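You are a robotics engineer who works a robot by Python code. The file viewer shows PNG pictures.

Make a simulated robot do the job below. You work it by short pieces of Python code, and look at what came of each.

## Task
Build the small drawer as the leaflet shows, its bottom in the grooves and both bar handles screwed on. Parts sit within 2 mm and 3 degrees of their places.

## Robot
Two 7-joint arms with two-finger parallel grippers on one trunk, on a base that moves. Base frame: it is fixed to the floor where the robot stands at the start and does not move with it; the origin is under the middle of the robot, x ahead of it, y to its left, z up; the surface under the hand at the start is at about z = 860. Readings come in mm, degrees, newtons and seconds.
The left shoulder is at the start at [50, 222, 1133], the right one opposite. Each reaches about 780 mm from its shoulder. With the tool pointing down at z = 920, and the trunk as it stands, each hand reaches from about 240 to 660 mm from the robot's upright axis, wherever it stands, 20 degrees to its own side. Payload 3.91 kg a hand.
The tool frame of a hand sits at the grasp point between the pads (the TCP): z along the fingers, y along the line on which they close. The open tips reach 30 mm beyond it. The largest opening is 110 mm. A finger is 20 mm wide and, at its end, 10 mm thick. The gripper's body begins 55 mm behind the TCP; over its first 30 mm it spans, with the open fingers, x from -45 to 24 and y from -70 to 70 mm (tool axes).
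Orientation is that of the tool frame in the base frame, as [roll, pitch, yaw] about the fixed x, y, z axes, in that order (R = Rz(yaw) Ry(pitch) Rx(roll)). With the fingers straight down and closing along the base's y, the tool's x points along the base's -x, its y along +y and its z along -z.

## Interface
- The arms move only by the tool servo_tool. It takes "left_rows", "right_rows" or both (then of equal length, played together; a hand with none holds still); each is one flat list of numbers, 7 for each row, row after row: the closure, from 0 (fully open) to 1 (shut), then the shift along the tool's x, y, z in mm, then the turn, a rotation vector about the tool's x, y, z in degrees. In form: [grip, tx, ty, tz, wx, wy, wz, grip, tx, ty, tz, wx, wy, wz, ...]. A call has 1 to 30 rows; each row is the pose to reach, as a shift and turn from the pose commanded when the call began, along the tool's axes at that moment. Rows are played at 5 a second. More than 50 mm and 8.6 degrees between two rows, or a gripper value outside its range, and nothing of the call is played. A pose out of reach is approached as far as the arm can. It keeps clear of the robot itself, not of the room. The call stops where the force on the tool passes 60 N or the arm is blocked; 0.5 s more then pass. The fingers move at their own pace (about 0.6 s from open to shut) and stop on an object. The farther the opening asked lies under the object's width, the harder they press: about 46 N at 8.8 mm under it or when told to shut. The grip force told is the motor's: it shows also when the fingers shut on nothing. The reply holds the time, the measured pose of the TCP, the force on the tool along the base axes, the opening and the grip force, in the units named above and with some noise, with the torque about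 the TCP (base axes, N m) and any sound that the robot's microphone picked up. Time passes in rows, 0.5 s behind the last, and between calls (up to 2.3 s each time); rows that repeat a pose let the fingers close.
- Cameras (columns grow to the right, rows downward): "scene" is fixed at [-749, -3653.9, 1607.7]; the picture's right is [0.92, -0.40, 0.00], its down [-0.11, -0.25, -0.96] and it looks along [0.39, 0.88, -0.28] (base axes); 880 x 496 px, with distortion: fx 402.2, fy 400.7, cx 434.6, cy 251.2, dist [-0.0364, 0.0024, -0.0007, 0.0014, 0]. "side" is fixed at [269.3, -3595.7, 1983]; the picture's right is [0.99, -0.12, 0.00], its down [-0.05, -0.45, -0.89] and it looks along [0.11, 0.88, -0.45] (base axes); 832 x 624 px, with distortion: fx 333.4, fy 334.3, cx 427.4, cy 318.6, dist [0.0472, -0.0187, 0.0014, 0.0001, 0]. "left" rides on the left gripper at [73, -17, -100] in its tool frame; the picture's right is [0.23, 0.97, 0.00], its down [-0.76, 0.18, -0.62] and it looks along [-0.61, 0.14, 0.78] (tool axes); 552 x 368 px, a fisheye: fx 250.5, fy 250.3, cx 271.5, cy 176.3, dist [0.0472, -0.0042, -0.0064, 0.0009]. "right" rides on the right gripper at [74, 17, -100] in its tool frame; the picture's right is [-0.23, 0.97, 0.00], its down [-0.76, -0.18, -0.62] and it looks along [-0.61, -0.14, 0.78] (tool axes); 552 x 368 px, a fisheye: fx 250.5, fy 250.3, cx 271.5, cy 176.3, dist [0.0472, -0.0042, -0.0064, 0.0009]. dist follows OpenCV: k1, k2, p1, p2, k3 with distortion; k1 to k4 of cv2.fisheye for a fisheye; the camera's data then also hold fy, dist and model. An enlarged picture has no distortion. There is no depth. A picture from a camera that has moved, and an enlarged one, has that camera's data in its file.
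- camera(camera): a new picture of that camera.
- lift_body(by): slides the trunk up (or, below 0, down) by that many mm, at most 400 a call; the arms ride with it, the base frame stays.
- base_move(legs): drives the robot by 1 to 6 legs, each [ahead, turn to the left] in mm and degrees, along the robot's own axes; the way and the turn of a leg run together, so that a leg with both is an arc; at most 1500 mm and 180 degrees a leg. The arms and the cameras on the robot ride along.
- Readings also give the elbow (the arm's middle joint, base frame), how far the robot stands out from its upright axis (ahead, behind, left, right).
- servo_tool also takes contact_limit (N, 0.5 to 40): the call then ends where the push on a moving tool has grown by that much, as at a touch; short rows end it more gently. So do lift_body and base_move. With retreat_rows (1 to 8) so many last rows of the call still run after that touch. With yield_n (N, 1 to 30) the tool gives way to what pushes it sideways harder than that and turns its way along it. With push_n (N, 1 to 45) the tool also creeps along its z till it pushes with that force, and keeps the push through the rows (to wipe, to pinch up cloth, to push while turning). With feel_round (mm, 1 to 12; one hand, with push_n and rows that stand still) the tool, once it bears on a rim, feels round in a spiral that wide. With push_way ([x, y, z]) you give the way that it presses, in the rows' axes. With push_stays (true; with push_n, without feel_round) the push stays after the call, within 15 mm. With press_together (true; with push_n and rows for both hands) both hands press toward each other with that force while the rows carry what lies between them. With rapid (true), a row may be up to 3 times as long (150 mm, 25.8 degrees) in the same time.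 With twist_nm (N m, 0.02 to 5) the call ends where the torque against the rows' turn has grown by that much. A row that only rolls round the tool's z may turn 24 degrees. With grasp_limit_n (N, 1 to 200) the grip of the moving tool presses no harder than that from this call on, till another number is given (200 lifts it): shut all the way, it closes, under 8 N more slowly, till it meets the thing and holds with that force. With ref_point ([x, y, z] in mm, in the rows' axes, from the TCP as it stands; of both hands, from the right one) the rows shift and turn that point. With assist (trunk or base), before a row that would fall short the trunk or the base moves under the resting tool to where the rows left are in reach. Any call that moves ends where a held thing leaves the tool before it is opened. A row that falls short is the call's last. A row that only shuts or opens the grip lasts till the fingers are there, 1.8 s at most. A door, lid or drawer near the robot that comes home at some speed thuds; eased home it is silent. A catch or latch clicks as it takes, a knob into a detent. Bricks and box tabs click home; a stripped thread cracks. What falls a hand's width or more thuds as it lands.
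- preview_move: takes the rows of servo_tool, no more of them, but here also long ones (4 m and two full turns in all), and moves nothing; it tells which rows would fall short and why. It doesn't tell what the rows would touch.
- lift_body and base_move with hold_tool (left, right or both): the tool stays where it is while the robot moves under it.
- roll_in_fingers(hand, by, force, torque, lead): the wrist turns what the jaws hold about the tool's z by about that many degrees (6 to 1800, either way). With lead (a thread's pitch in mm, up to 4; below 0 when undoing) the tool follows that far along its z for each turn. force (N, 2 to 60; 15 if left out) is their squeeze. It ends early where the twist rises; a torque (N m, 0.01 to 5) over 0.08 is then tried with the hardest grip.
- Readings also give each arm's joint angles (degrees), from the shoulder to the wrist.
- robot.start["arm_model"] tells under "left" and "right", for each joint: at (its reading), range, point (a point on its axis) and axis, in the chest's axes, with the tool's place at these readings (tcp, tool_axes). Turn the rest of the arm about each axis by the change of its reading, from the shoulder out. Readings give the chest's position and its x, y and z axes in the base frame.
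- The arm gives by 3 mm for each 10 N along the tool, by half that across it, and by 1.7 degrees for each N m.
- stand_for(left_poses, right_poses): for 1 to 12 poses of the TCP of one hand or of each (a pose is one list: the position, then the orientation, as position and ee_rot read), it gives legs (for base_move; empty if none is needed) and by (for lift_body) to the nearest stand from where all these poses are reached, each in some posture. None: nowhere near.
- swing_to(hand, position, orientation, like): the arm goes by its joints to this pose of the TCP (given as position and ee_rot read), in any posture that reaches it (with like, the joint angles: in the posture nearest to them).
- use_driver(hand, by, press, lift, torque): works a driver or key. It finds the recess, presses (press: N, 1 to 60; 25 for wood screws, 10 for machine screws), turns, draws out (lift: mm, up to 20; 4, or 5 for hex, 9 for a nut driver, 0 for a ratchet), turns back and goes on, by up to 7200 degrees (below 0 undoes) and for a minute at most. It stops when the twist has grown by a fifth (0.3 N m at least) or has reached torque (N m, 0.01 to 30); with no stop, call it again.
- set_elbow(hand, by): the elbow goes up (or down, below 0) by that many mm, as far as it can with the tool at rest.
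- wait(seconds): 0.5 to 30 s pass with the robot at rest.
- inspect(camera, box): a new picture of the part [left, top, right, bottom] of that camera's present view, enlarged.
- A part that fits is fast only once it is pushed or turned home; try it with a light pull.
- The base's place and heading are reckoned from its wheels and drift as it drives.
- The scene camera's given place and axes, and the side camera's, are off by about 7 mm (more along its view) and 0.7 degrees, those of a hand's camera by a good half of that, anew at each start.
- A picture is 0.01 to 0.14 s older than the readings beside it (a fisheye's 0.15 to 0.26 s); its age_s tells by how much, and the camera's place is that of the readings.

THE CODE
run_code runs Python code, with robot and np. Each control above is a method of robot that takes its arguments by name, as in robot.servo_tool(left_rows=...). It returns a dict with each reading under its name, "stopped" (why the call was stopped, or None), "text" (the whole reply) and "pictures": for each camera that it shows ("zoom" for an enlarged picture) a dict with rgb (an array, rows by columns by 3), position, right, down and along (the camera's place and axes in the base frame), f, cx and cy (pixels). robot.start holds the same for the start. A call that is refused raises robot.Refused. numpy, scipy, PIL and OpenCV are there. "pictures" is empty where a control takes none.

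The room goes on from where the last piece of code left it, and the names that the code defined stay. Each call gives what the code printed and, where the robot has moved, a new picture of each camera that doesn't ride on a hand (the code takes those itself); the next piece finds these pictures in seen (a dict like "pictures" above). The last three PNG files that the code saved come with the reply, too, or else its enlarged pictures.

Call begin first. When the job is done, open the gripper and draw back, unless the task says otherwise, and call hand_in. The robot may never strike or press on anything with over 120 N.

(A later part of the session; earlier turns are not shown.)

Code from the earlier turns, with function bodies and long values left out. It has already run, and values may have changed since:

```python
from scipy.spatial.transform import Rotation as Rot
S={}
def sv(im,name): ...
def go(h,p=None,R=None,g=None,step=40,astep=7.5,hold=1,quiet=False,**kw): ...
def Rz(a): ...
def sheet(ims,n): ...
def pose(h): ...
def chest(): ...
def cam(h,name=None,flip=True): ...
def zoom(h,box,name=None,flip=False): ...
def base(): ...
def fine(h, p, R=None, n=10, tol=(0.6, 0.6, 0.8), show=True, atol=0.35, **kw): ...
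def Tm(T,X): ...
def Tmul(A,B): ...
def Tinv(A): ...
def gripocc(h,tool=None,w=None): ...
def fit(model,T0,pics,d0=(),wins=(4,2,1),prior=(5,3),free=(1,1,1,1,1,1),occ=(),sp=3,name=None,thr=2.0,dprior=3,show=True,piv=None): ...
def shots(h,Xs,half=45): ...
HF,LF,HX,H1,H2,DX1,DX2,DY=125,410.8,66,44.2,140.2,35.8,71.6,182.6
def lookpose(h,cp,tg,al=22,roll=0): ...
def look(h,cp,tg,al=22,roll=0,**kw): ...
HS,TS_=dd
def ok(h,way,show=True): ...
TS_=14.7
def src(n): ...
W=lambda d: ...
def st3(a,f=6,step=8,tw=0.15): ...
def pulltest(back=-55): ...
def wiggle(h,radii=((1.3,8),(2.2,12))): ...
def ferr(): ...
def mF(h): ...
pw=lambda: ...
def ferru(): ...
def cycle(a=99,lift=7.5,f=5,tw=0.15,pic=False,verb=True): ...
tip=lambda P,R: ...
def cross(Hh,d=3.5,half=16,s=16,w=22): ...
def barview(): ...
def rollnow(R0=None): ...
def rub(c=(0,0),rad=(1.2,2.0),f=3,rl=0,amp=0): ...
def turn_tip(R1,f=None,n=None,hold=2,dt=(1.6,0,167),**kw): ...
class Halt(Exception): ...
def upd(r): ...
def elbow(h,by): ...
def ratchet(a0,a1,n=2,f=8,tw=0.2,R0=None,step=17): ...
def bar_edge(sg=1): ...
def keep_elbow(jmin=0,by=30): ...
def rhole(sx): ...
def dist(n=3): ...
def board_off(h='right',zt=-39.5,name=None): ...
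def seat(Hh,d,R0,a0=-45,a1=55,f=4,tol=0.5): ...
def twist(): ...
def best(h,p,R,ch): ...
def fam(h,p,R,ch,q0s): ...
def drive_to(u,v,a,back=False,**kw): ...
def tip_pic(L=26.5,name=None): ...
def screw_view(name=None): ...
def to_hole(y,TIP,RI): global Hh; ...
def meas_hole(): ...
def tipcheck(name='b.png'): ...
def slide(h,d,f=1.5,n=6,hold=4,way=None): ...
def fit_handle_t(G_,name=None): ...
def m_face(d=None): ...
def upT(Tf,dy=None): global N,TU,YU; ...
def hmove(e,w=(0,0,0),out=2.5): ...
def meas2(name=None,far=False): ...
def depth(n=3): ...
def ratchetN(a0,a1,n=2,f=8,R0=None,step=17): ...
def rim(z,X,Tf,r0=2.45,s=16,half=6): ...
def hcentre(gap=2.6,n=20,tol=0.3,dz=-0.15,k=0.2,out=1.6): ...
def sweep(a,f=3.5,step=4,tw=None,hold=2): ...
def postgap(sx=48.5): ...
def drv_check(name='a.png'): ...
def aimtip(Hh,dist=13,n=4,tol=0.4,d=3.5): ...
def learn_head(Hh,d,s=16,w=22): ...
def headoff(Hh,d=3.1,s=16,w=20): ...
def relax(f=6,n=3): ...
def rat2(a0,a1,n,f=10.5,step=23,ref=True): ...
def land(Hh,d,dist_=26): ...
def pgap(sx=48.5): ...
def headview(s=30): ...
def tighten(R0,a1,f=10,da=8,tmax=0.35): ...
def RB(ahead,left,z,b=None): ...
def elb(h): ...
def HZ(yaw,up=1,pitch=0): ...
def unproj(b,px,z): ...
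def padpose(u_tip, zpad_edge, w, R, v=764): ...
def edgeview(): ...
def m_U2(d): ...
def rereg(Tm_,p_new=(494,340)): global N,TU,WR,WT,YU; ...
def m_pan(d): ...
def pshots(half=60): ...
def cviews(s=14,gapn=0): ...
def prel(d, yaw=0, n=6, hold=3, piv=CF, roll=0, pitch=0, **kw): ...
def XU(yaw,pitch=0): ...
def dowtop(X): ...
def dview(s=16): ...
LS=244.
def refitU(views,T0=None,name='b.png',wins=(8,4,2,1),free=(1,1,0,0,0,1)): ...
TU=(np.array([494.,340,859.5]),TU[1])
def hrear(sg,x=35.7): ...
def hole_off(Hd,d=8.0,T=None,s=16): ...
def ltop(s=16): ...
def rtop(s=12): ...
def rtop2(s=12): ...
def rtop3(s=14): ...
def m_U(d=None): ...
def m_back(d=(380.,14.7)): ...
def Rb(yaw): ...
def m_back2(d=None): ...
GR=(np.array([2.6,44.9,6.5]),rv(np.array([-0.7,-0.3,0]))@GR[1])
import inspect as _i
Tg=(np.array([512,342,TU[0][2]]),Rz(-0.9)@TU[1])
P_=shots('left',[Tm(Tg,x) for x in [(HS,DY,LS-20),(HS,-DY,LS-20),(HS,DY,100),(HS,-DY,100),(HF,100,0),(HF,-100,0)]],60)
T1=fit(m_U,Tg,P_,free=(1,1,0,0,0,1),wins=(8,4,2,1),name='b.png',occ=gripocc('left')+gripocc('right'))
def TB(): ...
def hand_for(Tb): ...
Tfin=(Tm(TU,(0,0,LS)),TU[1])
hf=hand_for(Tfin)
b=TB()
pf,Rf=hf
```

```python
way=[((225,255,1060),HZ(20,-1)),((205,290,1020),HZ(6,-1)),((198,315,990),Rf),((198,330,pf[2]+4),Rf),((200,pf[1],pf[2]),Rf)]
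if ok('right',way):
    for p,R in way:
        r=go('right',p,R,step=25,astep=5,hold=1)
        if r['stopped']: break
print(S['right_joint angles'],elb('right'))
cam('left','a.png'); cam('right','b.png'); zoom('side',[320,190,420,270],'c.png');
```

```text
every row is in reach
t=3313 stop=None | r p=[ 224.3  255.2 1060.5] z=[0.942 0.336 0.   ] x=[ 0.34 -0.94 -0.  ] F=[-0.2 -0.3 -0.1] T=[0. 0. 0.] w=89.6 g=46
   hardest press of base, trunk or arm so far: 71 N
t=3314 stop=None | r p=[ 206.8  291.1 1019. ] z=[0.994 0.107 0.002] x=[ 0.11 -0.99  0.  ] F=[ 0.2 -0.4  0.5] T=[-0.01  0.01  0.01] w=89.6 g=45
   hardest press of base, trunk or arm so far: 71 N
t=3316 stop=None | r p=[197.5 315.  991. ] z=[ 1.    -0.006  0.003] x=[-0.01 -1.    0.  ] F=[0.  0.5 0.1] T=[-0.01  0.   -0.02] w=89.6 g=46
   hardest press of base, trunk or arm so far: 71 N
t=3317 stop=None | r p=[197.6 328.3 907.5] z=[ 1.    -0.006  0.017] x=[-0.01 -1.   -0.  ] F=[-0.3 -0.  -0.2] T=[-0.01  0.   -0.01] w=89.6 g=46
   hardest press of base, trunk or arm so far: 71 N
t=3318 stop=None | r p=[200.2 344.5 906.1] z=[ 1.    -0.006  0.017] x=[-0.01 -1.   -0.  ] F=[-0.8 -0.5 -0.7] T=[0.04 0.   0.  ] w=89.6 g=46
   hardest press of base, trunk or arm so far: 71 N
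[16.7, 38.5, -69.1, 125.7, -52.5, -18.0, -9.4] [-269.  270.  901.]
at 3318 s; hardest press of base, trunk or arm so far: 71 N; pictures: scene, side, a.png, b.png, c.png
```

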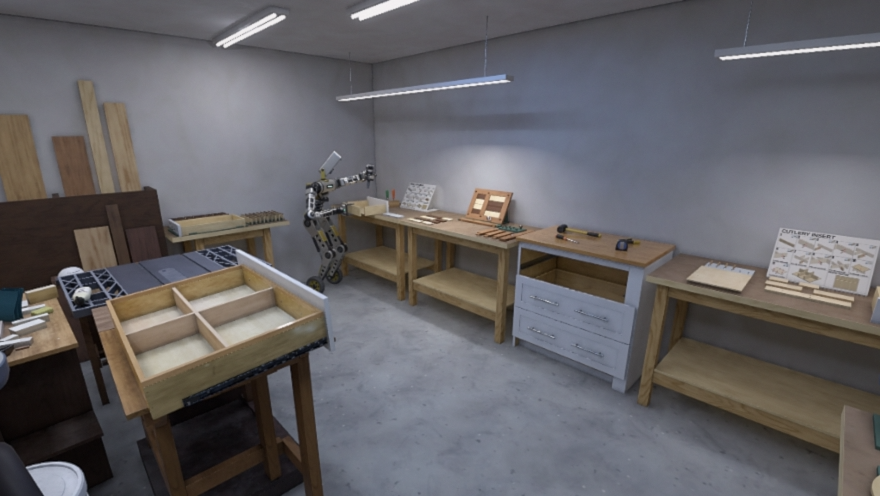

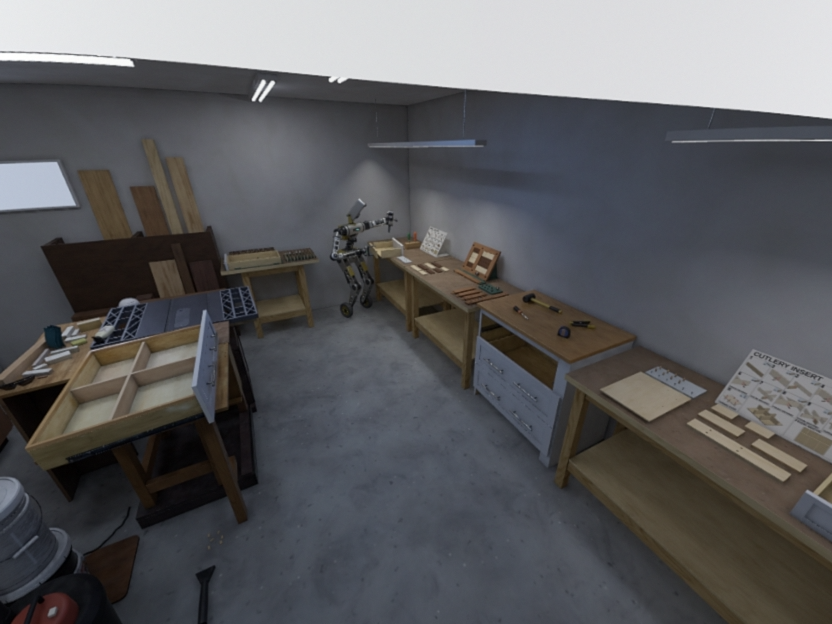

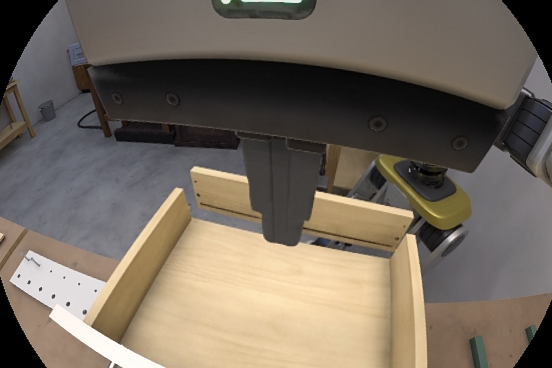

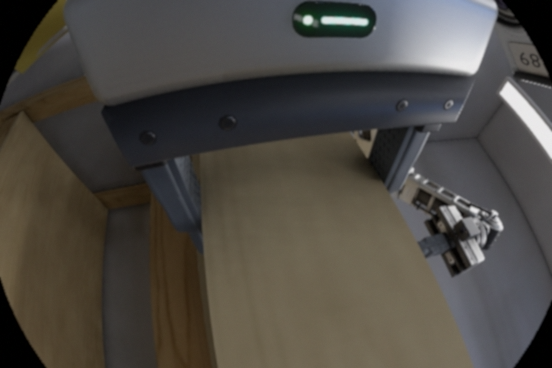

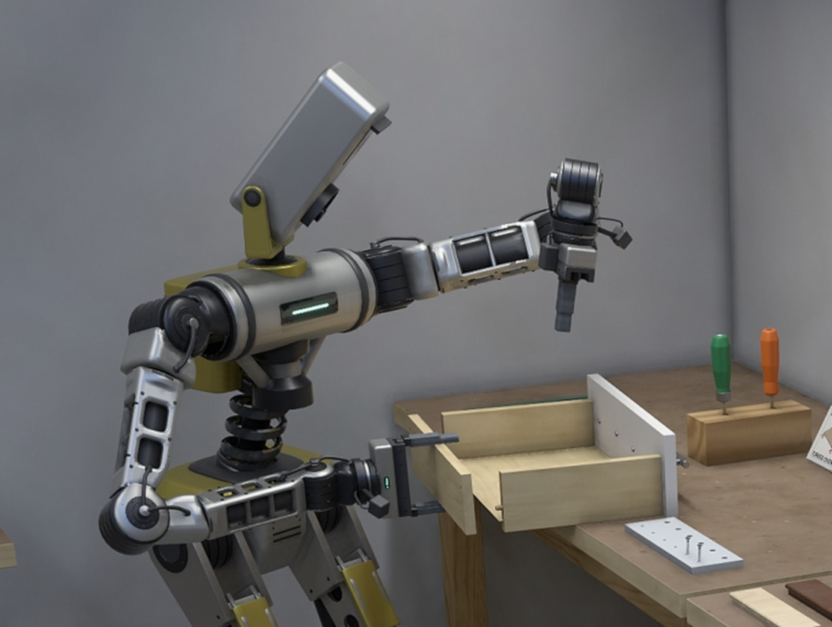

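```python
fine('right',(220,pf[1],pf[2]),Rf)
def corr_pics(P,Tfit,Tnom):
    # move the cameras so that the drawer seen at Tfit comes to Tnom
    D=Tmul(Tnom,Tinv(Tfit)); out=[]
    for p in P:
        q=dict(p); q['position']=Tm(D,p['position'])
        for k in('right','down','along'): q[k]=D[1]@np.array(p[k])
        q['occ']=[(Tmul(D,o[0]),o[1],o[2]) for o in p.get('occ',[])]
        out.append(q)
    return out
for cp,tg in (((400,470,1110),(240,522,900)),((400,220,1110),(240,157,900)),((260,440,1150),(240,522,900)),((260,240,1150),(240,157,900)),((330,340,1170),(240,340,900))):
    p,R=lookpose('left',cp,tg,al=22); print(cp,p.round(),R[:,2].round(2),R[:,0].round(2),ok('left',[(p,R)],show=False))
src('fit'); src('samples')
```

```text
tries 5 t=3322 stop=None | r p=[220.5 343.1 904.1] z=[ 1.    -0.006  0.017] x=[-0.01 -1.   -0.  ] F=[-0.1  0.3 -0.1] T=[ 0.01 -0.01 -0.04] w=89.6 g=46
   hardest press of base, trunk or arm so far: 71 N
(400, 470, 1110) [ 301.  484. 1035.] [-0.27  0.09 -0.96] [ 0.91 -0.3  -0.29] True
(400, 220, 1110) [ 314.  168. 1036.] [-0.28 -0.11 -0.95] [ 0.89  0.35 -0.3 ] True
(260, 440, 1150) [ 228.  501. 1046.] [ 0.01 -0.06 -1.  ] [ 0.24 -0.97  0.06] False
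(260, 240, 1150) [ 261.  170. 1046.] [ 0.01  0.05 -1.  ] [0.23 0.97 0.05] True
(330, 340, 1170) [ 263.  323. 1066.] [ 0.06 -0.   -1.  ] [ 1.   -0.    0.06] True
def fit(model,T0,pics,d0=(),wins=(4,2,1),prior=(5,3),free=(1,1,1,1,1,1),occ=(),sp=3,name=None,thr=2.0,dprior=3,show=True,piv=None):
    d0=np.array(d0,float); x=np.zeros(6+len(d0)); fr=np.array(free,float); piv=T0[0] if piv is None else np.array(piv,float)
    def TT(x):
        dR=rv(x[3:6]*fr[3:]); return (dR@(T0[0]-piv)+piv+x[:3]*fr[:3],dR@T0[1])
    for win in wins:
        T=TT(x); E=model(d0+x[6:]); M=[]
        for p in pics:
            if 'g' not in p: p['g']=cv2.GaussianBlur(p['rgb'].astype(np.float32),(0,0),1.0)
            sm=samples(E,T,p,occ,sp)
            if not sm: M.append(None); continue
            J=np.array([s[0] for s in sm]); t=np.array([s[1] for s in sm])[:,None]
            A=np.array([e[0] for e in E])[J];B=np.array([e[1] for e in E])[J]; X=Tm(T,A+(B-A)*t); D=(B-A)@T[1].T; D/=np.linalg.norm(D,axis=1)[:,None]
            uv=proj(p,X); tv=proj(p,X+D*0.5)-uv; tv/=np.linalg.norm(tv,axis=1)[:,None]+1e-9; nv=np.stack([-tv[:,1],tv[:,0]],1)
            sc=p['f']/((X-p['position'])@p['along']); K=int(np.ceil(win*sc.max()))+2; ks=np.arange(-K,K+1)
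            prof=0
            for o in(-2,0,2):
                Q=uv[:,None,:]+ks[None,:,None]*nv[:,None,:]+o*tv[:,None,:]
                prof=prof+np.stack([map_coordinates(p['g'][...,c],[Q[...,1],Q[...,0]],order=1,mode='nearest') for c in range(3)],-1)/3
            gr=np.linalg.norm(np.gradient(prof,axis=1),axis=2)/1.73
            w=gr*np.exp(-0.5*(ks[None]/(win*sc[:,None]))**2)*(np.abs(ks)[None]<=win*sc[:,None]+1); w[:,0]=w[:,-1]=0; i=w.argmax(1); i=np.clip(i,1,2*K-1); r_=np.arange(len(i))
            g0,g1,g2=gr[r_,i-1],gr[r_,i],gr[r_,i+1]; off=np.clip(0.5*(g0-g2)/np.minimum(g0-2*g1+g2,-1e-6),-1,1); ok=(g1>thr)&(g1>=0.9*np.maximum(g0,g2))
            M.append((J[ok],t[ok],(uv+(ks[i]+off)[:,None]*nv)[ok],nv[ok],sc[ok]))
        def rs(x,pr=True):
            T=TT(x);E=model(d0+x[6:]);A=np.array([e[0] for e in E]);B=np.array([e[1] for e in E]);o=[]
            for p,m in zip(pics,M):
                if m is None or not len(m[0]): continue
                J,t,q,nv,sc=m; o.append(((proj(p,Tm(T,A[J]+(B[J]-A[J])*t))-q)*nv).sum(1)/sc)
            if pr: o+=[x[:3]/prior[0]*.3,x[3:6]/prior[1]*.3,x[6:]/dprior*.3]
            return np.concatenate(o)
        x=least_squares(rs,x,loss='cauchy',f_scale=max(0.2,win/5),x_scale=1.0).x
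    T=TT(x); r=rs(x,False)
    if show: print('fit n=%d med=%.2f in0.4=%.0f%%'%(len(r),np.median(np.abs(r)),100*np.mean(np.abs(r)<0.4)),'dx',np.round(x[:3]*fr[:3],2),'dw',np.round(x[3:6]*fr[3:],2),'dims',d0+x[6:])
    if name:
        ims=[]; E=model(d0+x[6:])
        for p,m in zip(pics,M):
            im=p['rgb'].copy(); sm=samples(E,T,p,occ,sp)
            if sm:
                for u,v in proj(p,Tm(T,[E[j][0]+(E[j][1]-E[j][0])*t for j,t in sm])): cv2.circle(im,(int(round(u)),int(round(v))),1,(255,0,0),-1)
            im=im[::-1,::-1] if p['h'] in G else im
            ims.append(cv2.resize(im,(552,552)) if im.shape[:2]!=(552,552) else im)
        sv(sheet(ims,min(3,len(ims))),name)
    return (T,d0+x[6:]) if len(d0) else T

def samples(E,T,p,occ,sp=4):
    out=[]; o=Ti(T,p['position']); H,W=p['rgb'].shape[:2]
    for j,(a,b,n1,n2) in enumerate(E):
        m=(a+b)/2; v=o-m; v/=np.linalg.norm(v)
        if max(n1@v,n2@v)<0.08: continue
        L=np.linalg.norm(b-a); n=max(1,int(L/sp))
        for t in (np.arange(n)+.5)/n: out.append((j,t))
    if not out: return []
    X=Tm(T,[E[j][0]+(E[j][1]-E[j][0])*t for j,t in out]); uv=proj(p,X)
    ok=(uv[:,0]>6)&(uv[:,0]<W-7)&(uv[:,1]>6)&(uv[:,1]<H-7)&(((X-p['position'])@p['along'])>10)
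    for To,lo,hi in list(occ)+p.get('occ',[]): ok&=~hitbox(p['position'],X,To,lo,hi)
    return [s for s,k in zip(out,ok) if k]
at 3322 s; hardest press of base, trunk or arm so far: 71 N; pictures: scene, side
```

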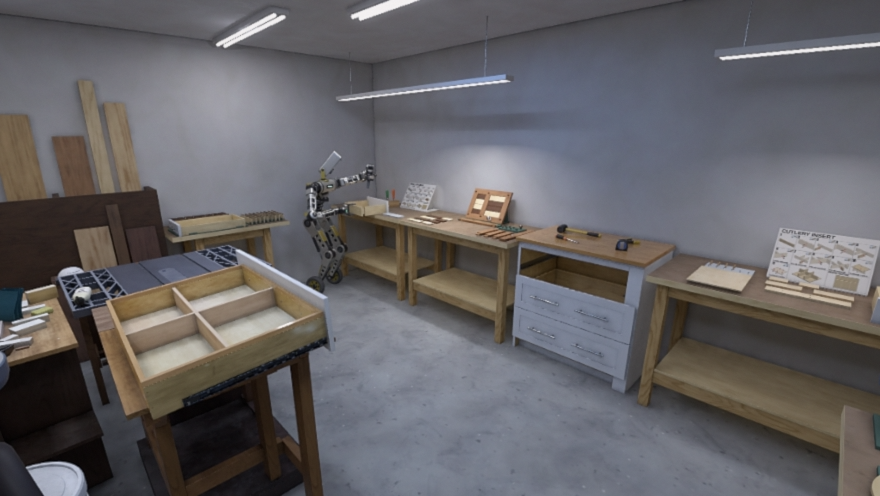

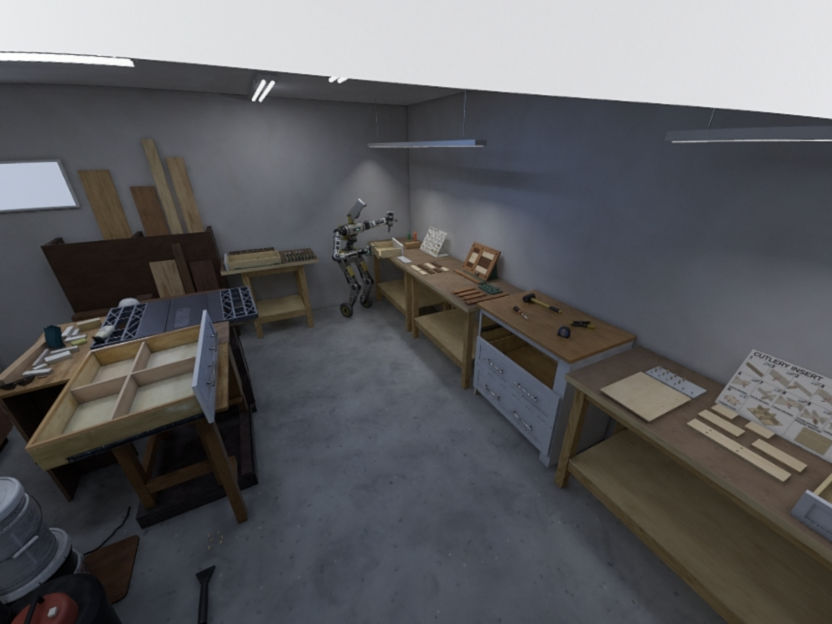

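```python
def occU(T=None):
    T=T or TU
    return [(T,(0.5,y-TS_/2+.5,0),(HS-.5,y+TS_/2-.5,LS-.5)) for y in(-DY,DY)]+[(T,(8,-DY,0),(12,DY,LS+4))]
def occB(T): return [(T,(.5,-189.7,.5),(HS-.5,189.7,14.2))]
def corner_view(sg,cp,tg,al=22):
    if cp is not None: look('left',cp,tg,al=al)
    P=shots('left',[Tm(TU,(60,sg*DY,LS+12)),Tm(TU,(HS,sg*DY,LS-90)),Tm(TU,(HS,sg*100,LS+25))],55)
    for p in P: p['hand']=pose('right')
    return P
VA=corner_view(1,(400,470,1110),(240,522,900))
VB=corner_view(-1,(400,220,1110),(240,157,900))
print(pose('right')[0],VA[0]['hand'][0])
out=[]
for V,nm in((VA,'a.png'),(VB,'b.png')):
    Tu=fit(m_U,TU,V,wins=(3,2,1),prior=(2,0.5),occ=occB(TB()))
    Vc=corr_pics(V,Tu,TU); out+=Vc
Tb=fit(m_back2,TB(),out,wins=(4,2,1),occ=occU()+gripocc('right'),name='a.png')
def reportB(Tb):
    for sg in(1,-1):
        print(sg,'hole - rear end',(Tm(Tb,(35.7,sg*DY,0))-hrear(sg)).round(2),'pilot',(Tm(Tb,(68,sg*DY,0))-hrear(sg,68)).round(2))
    print('rot',np.degrees(Rot.from_matrix(Tb[1]@TU[1].T).as_rotvec()).round(2))
reportB(Tb); reportB(TB())
sv(sheet([np.ascontiguousarray(V[0]['rgb'][::-1,::-1]) for V in(VA,VB)],2),'b.png')
```

```text
[220.36 343.26 904.  ] [220.38 343.35 904.  ]
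fit n=141 med=0.02 in0.4=96% dx [-2.83  1.31  0.33] dw [ 0.03 -0.09  0.1 ] dims []
fit n=122 med=0.02 in0.4=98% dx [-0.93 -0.2  -0.43] dw [-0.03 -0.38 -0.11] dims []
fit n=258 med=0.19 in0.4=64% dx [-3.51  2.23 -4.19] dw [-4.44  0.46  3.65] dims []
1 hole - rear end [-37.38   4.74 -18.34] pilot [-37.37   7.18 -18.43]
-1 hole - rear end [-14.34   6.51   9.19] pilot [-14.33   8.95   9.1 ]
rot [-4.33  0.16  3.62]
1 hole - rear end [-22.42   0.63   0.02] pilot [-22.59   0.58   0.02]
-1 hole - rear end [-22.69   0.63  -0.59] pilot [-22.86   0.58  -0.59]
rot [ 0.1  -0.3  -0.04]
at 3326 s; hardest press of base, trunk or arm so far: 71 N; pictures: scene, side, a.png, b.png
```

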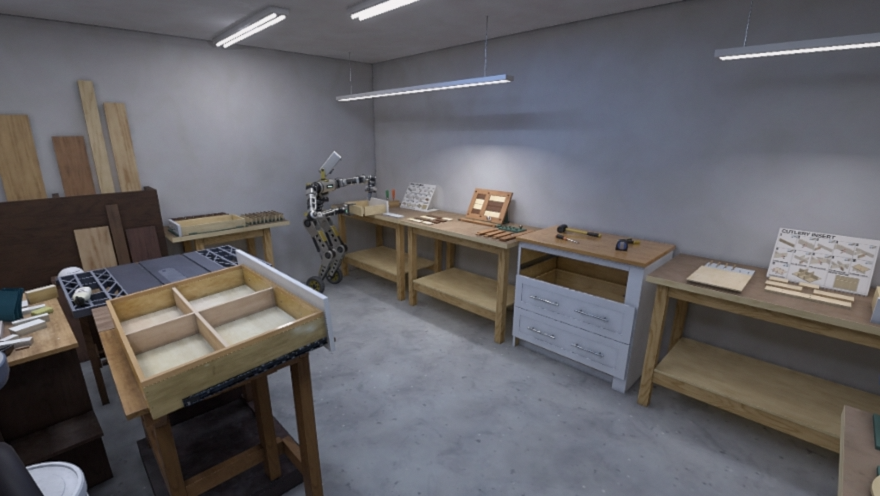

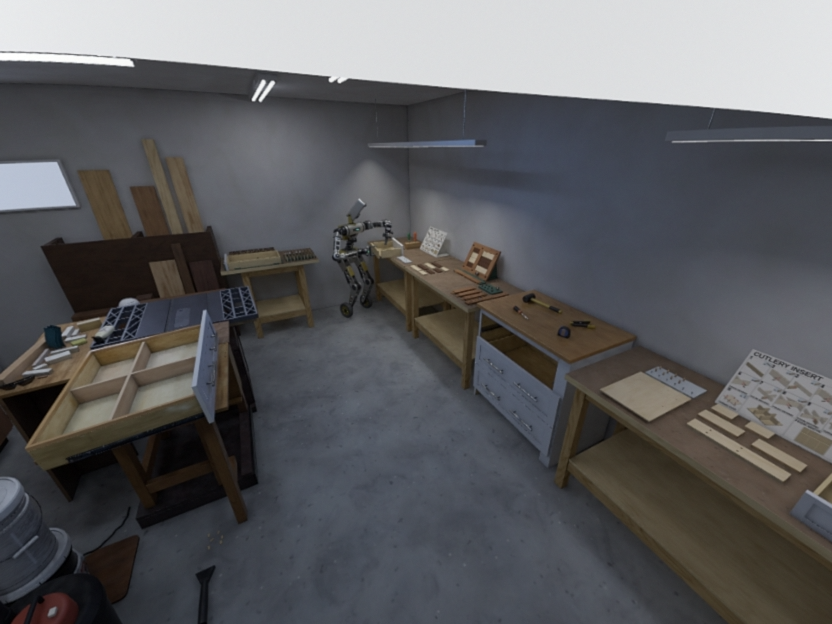

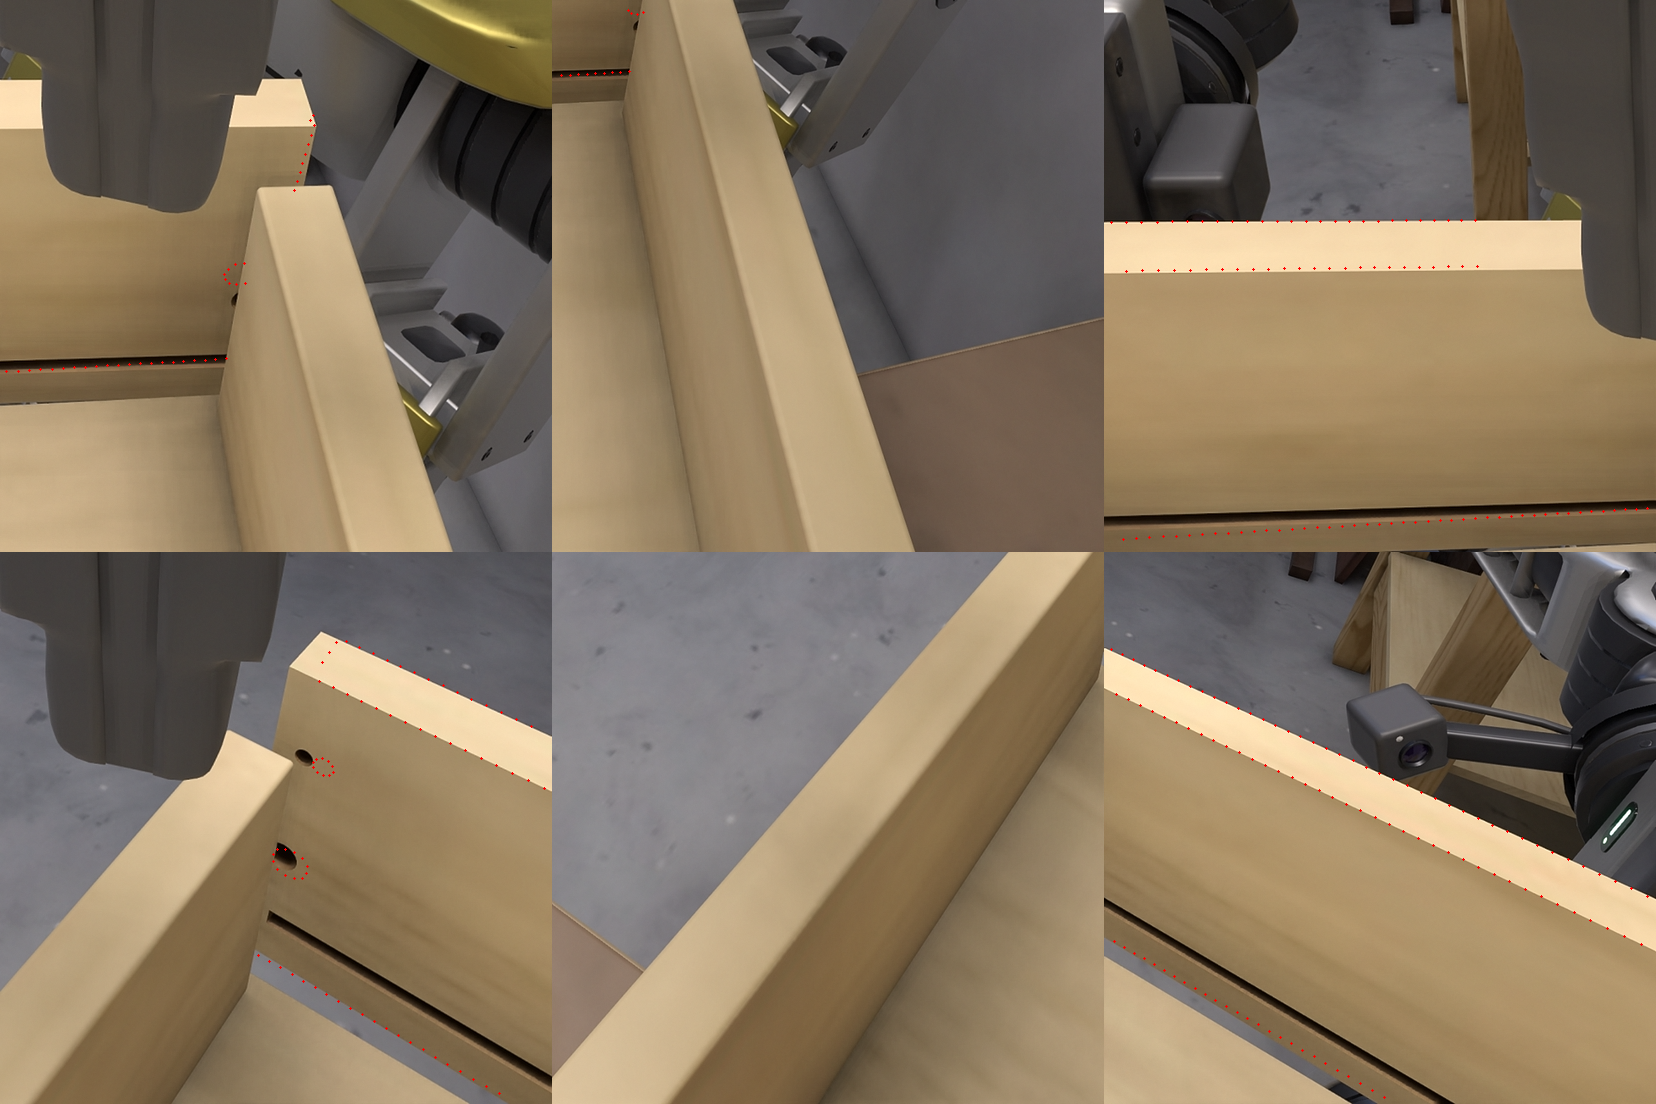

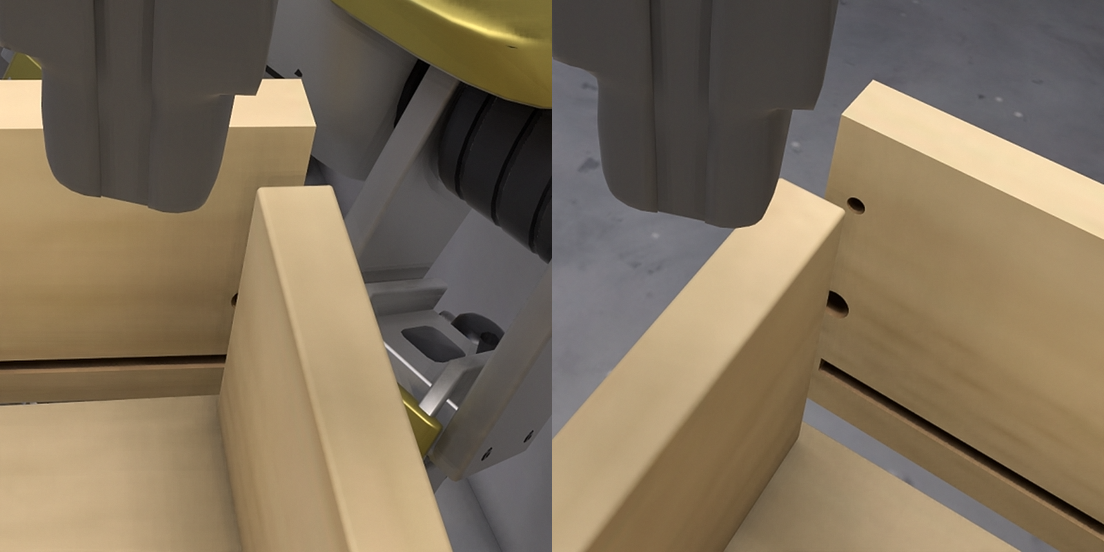

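```python
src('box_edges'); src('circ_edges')
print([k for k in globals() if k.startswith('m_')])
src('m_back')
look('left',(300,175,1130),(240,157,900),al=22)
VC=corner_view(-1,None,None)
for cp in((330,515,1150),(350,520,1140),(370,525,1130)):
    p,R=lookpose('left',cp,(240,522,900),al=22); o=ok('left',[((330,340,1070),R),(p,R)],show=False); print(cp,p.round(),o)
sv(sheet([np.ascontiguousarray(V['rgb'][::-1,::-1]) for V in VC],3),'b.png')
```

```text
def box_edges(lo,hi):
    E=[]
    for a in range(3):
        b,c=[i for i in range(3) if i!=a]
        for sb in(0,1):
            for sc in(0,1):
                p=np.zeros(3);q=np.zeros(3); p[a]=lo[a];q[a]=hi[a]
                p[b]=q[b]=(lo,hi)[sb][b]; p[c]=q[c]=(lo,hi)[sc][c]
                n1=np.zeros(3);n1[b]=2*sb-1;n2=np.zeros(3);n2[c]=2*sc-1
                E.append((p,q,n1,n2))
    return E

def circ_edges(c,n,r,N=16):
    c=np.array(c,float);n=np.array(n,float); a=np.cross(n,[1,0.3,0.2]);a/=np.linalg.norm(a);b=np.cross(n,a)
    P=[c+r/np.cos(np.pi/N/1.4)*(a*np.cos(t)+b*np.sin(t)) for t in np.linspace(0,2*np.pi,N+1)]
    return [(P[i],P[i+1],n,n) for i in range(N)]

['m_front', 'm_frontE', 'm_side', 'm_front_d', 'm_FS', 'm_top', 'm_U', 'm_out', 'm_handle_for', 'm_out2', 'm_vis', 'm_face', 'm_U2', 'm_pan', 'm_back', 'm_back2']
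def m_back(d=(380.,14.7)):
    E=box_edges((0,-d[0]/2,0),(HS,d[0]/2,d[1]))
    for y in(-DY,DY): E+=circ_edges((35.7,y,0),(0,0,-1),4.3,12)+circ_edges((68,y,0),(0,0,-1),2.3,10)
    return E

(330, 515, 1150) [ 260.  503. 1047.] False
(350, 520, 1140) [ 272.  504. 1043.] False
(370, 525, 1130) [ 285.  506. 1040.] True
at 3328 s; hardest press of base, trunk or arm so far: 71 N; pictures: scene, side, b.png
```

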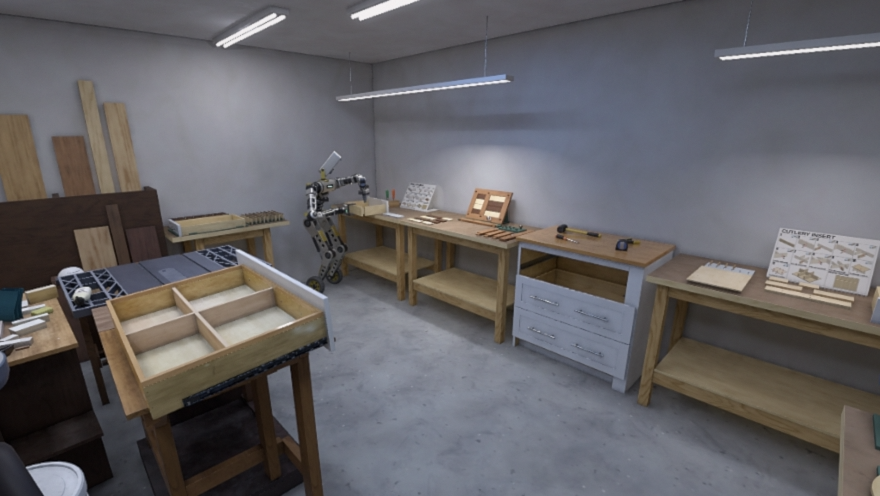

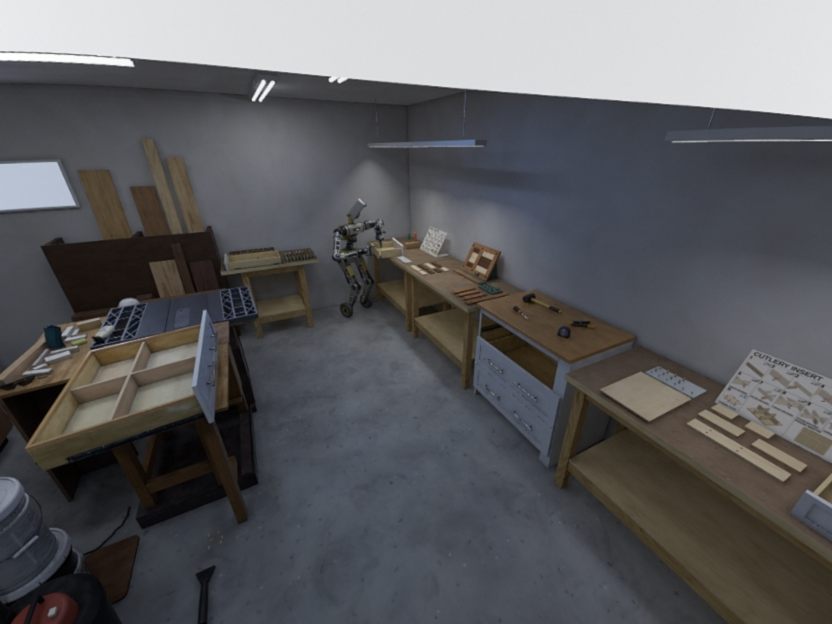

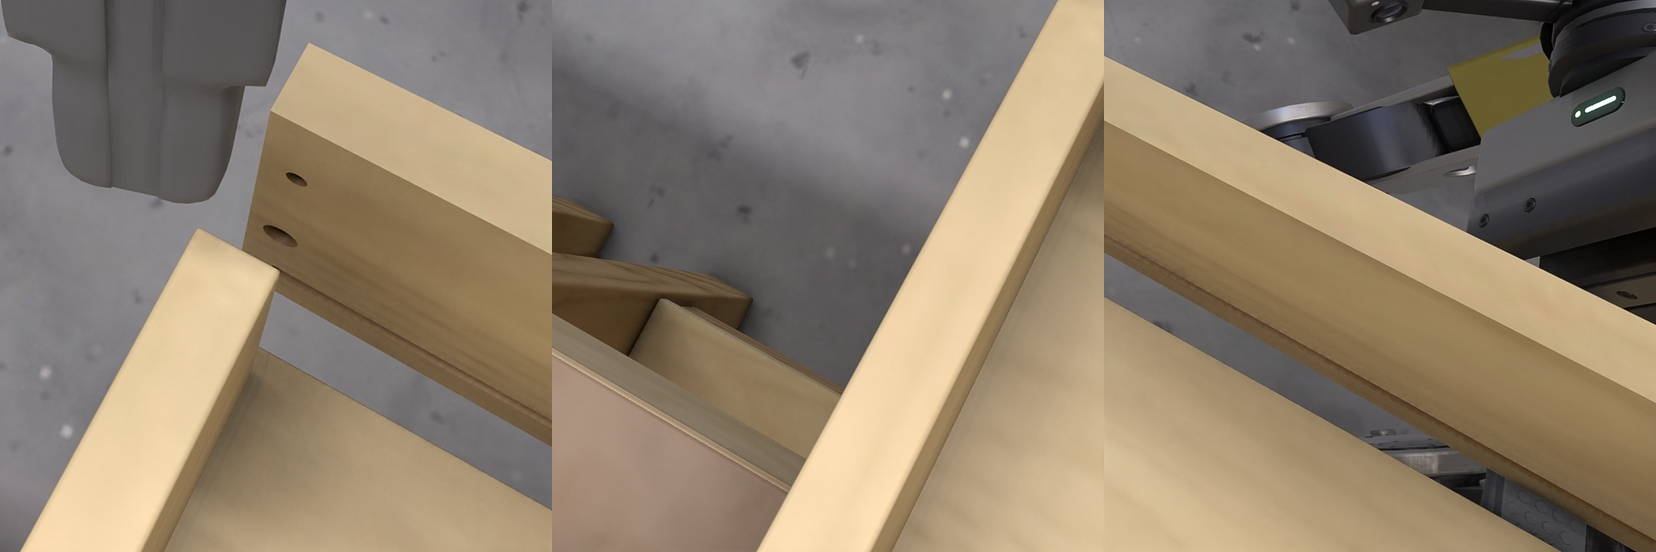

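```python
for cp,tg in (((470,260,1030),(240,157,910)),((430,280,1040),(240,157,910)),((380,330,1040),(240,157,910)),((330,350,1060),(240,157,910)),((470,420,1030),(240,522,910)),((430,400,1040),(240,522,910)),((450,480,1070),(240,522,910)),((420,640,1040),(240,522,910)),((360,680,1060),(240,522,910)),((350,520,1130),(240,522,900)),((330,540,1150),(240,522,900)),((380,60,1060),(240,157,910))):
    res=[]
    for roll in(0,-35,35):
        p,R=lookpose('left',cp,tg,al=12,roll=roll); res.append((roll,ok('left',[((380,340,1080),XU(0,100)),(p,R)],show=False),p.round().tolist()))
    print(cp,res)
```

```text
(470, 260, 1030) [(0, True, [364.0, 194.0, 1027.0]), (-35, True, [382.0, 174.0, 1010.0]), (35, True, [351.0, 223.0, 1028.0])]
(430, 280, 1040) [(0, True, [336.0, 199.0, 1028.0]), (-35, True, [358.0, 182.0, 1011.0]), (35, True, [318.0, 226.0, 1028.0])]
(380, 330, 1040) [(0, True, [316.0, 224.0, 1027.0]), (-35, True, [342.0, 215.0, 1010.0]), (35, True, [291.0, 244.0, 1027.0])]
(330, 350, 1060) [(0, True, [294.0, 233.0, 1036.0]), (-35, True, [322.0, 232.0, 1021.0]), (35, True, [265.0, 246.0, 1037.0])]
(470, 420, 1030) [(0, True, [350.0, 455.0, 1027.0]), (-35, True, [347.0, 428.0, 1010.0]), (35, True, [363.0, 484.0, 1028.0])]
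(430, 400, 1040) [(0, True, [317.0, 452.0, 1027.0]), (-35, True, [311.0, 425.0, 1011.0]), (35, True, [334.0, 479.0, 1028.0])]
(450, 480, 1070) [(0, True, [328.0, 487.0, 1043.0]), (-35, True, [334.0, 459.0, 1028.0]), (35, True, [334.0, 519.0, 1043.0])]
(420, 640, 1040) [(0, True, [327.0, 558.0, 1025.0]), (-35, True, [349.0, 542.0, 1009.0]), (35, True, [309.0, 585.0, 1025.0])]
(360, 680, 1060) [(0, False, [301.0, 574.0, 1032.0]), (-35, True, [328.0, 567.0, 1017.0]), (35, False, [275.0, 593.0, 1033.0])]
(350, 520, 1130) [(0, True, [255.0, 505.0, 1050.0]), (-35, True, [272.0, 478.0, 1042.0]), (35, False, [255.0, 537.0, 1050.0])]
(330, 540, 1150) [(0, False, [249.0, 506.0, 1061.0]), (-35, True, [271.0, 484.0, 1055.0]), (35, False, [242.0, 538.0, 1062.0])]
(380, 60, 1060) [(0, False, [273.0, 113.0, 1023.0]), (-35, False, [269.0, 85.0, 1009.0]), (35, False, [291.0, 140.0, 1024.0])]
at 3328 s; hardest press of base, trunk or arm so far: 71 N; pictures: scene, side
```

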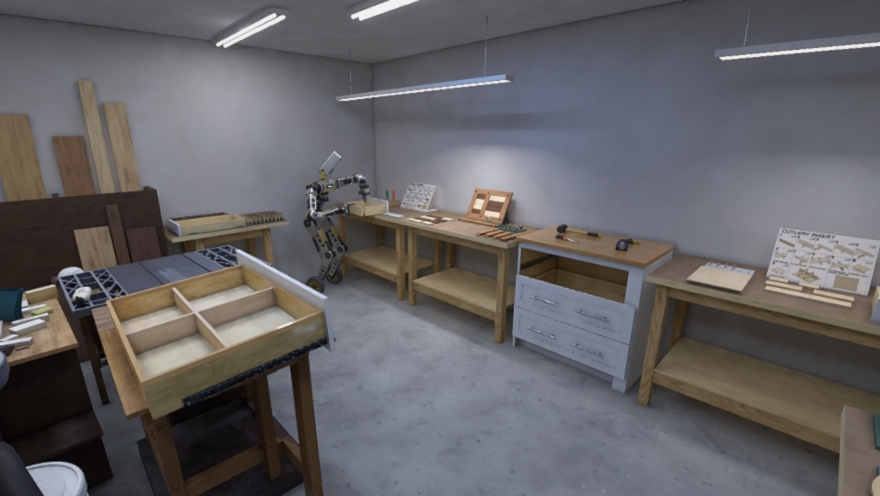

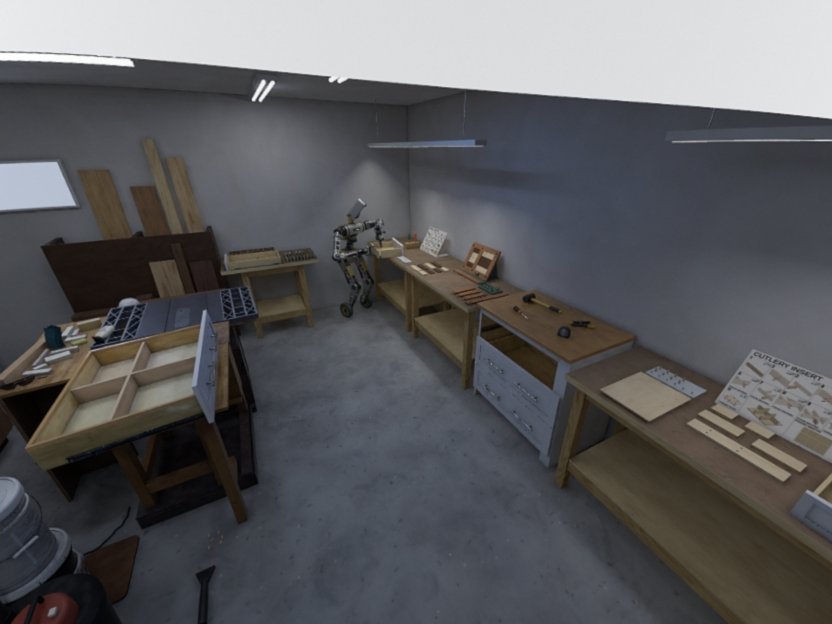

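```python
def cview(sg,cp,tg=None,al=12,roll=0,half=46):
    tg=tg or (240,340+sg*DY,908)
    if cp is not None: look('left',cp,tg,al=al,roll=roll,step=35)
    W(0.5) if False else None
    P=shots('left',[Tm(TU,(55,sg*(DY-8),LS+10))],half)+shots('left',[Tm(TU,(50,sg*(DY-70),LS+10)),Tm(TU,(60,sg*(DY),LS-80))],60)
    for p in P: p['hand']=pose('right')
    return P
VS=[]
VS.append(cview(-1,(310,170,1130)))
VS.append(cview(-1,(370,330,1045)))
VS.append(cview(-1,(440,230,1045)))
VS.append(cview(1,(400,380,1045)))
VS.append(cview(1,(350,520,1130)))
VS.append(cview(1,(420,640,1045)))
print([V[0]['hand'][0].round(1) for V in VS],S['left_joint angles'])
sv(sheet([np.ascontiguousarray(V[0]['rgb'][::-1,::-1]) for V in VS],3),'b.png')
```

```text
[array([220.4, 343.4, 904. ]), array([220.4, 343.4, 904. ]), array([220.4, 343.4, 904. ]), array([220.4, 343.4, 904. ]), array([220.4, 343.4, 904. ]), array([220.4, 343.4, 904. ])] [85.9, 113.1, -79.9, 138.2, -42.3, 75.0, 110.1]
at 3339 s; hardest press of base, trunk or arm so far: 71 N; pictures: scene, side, b.png
```

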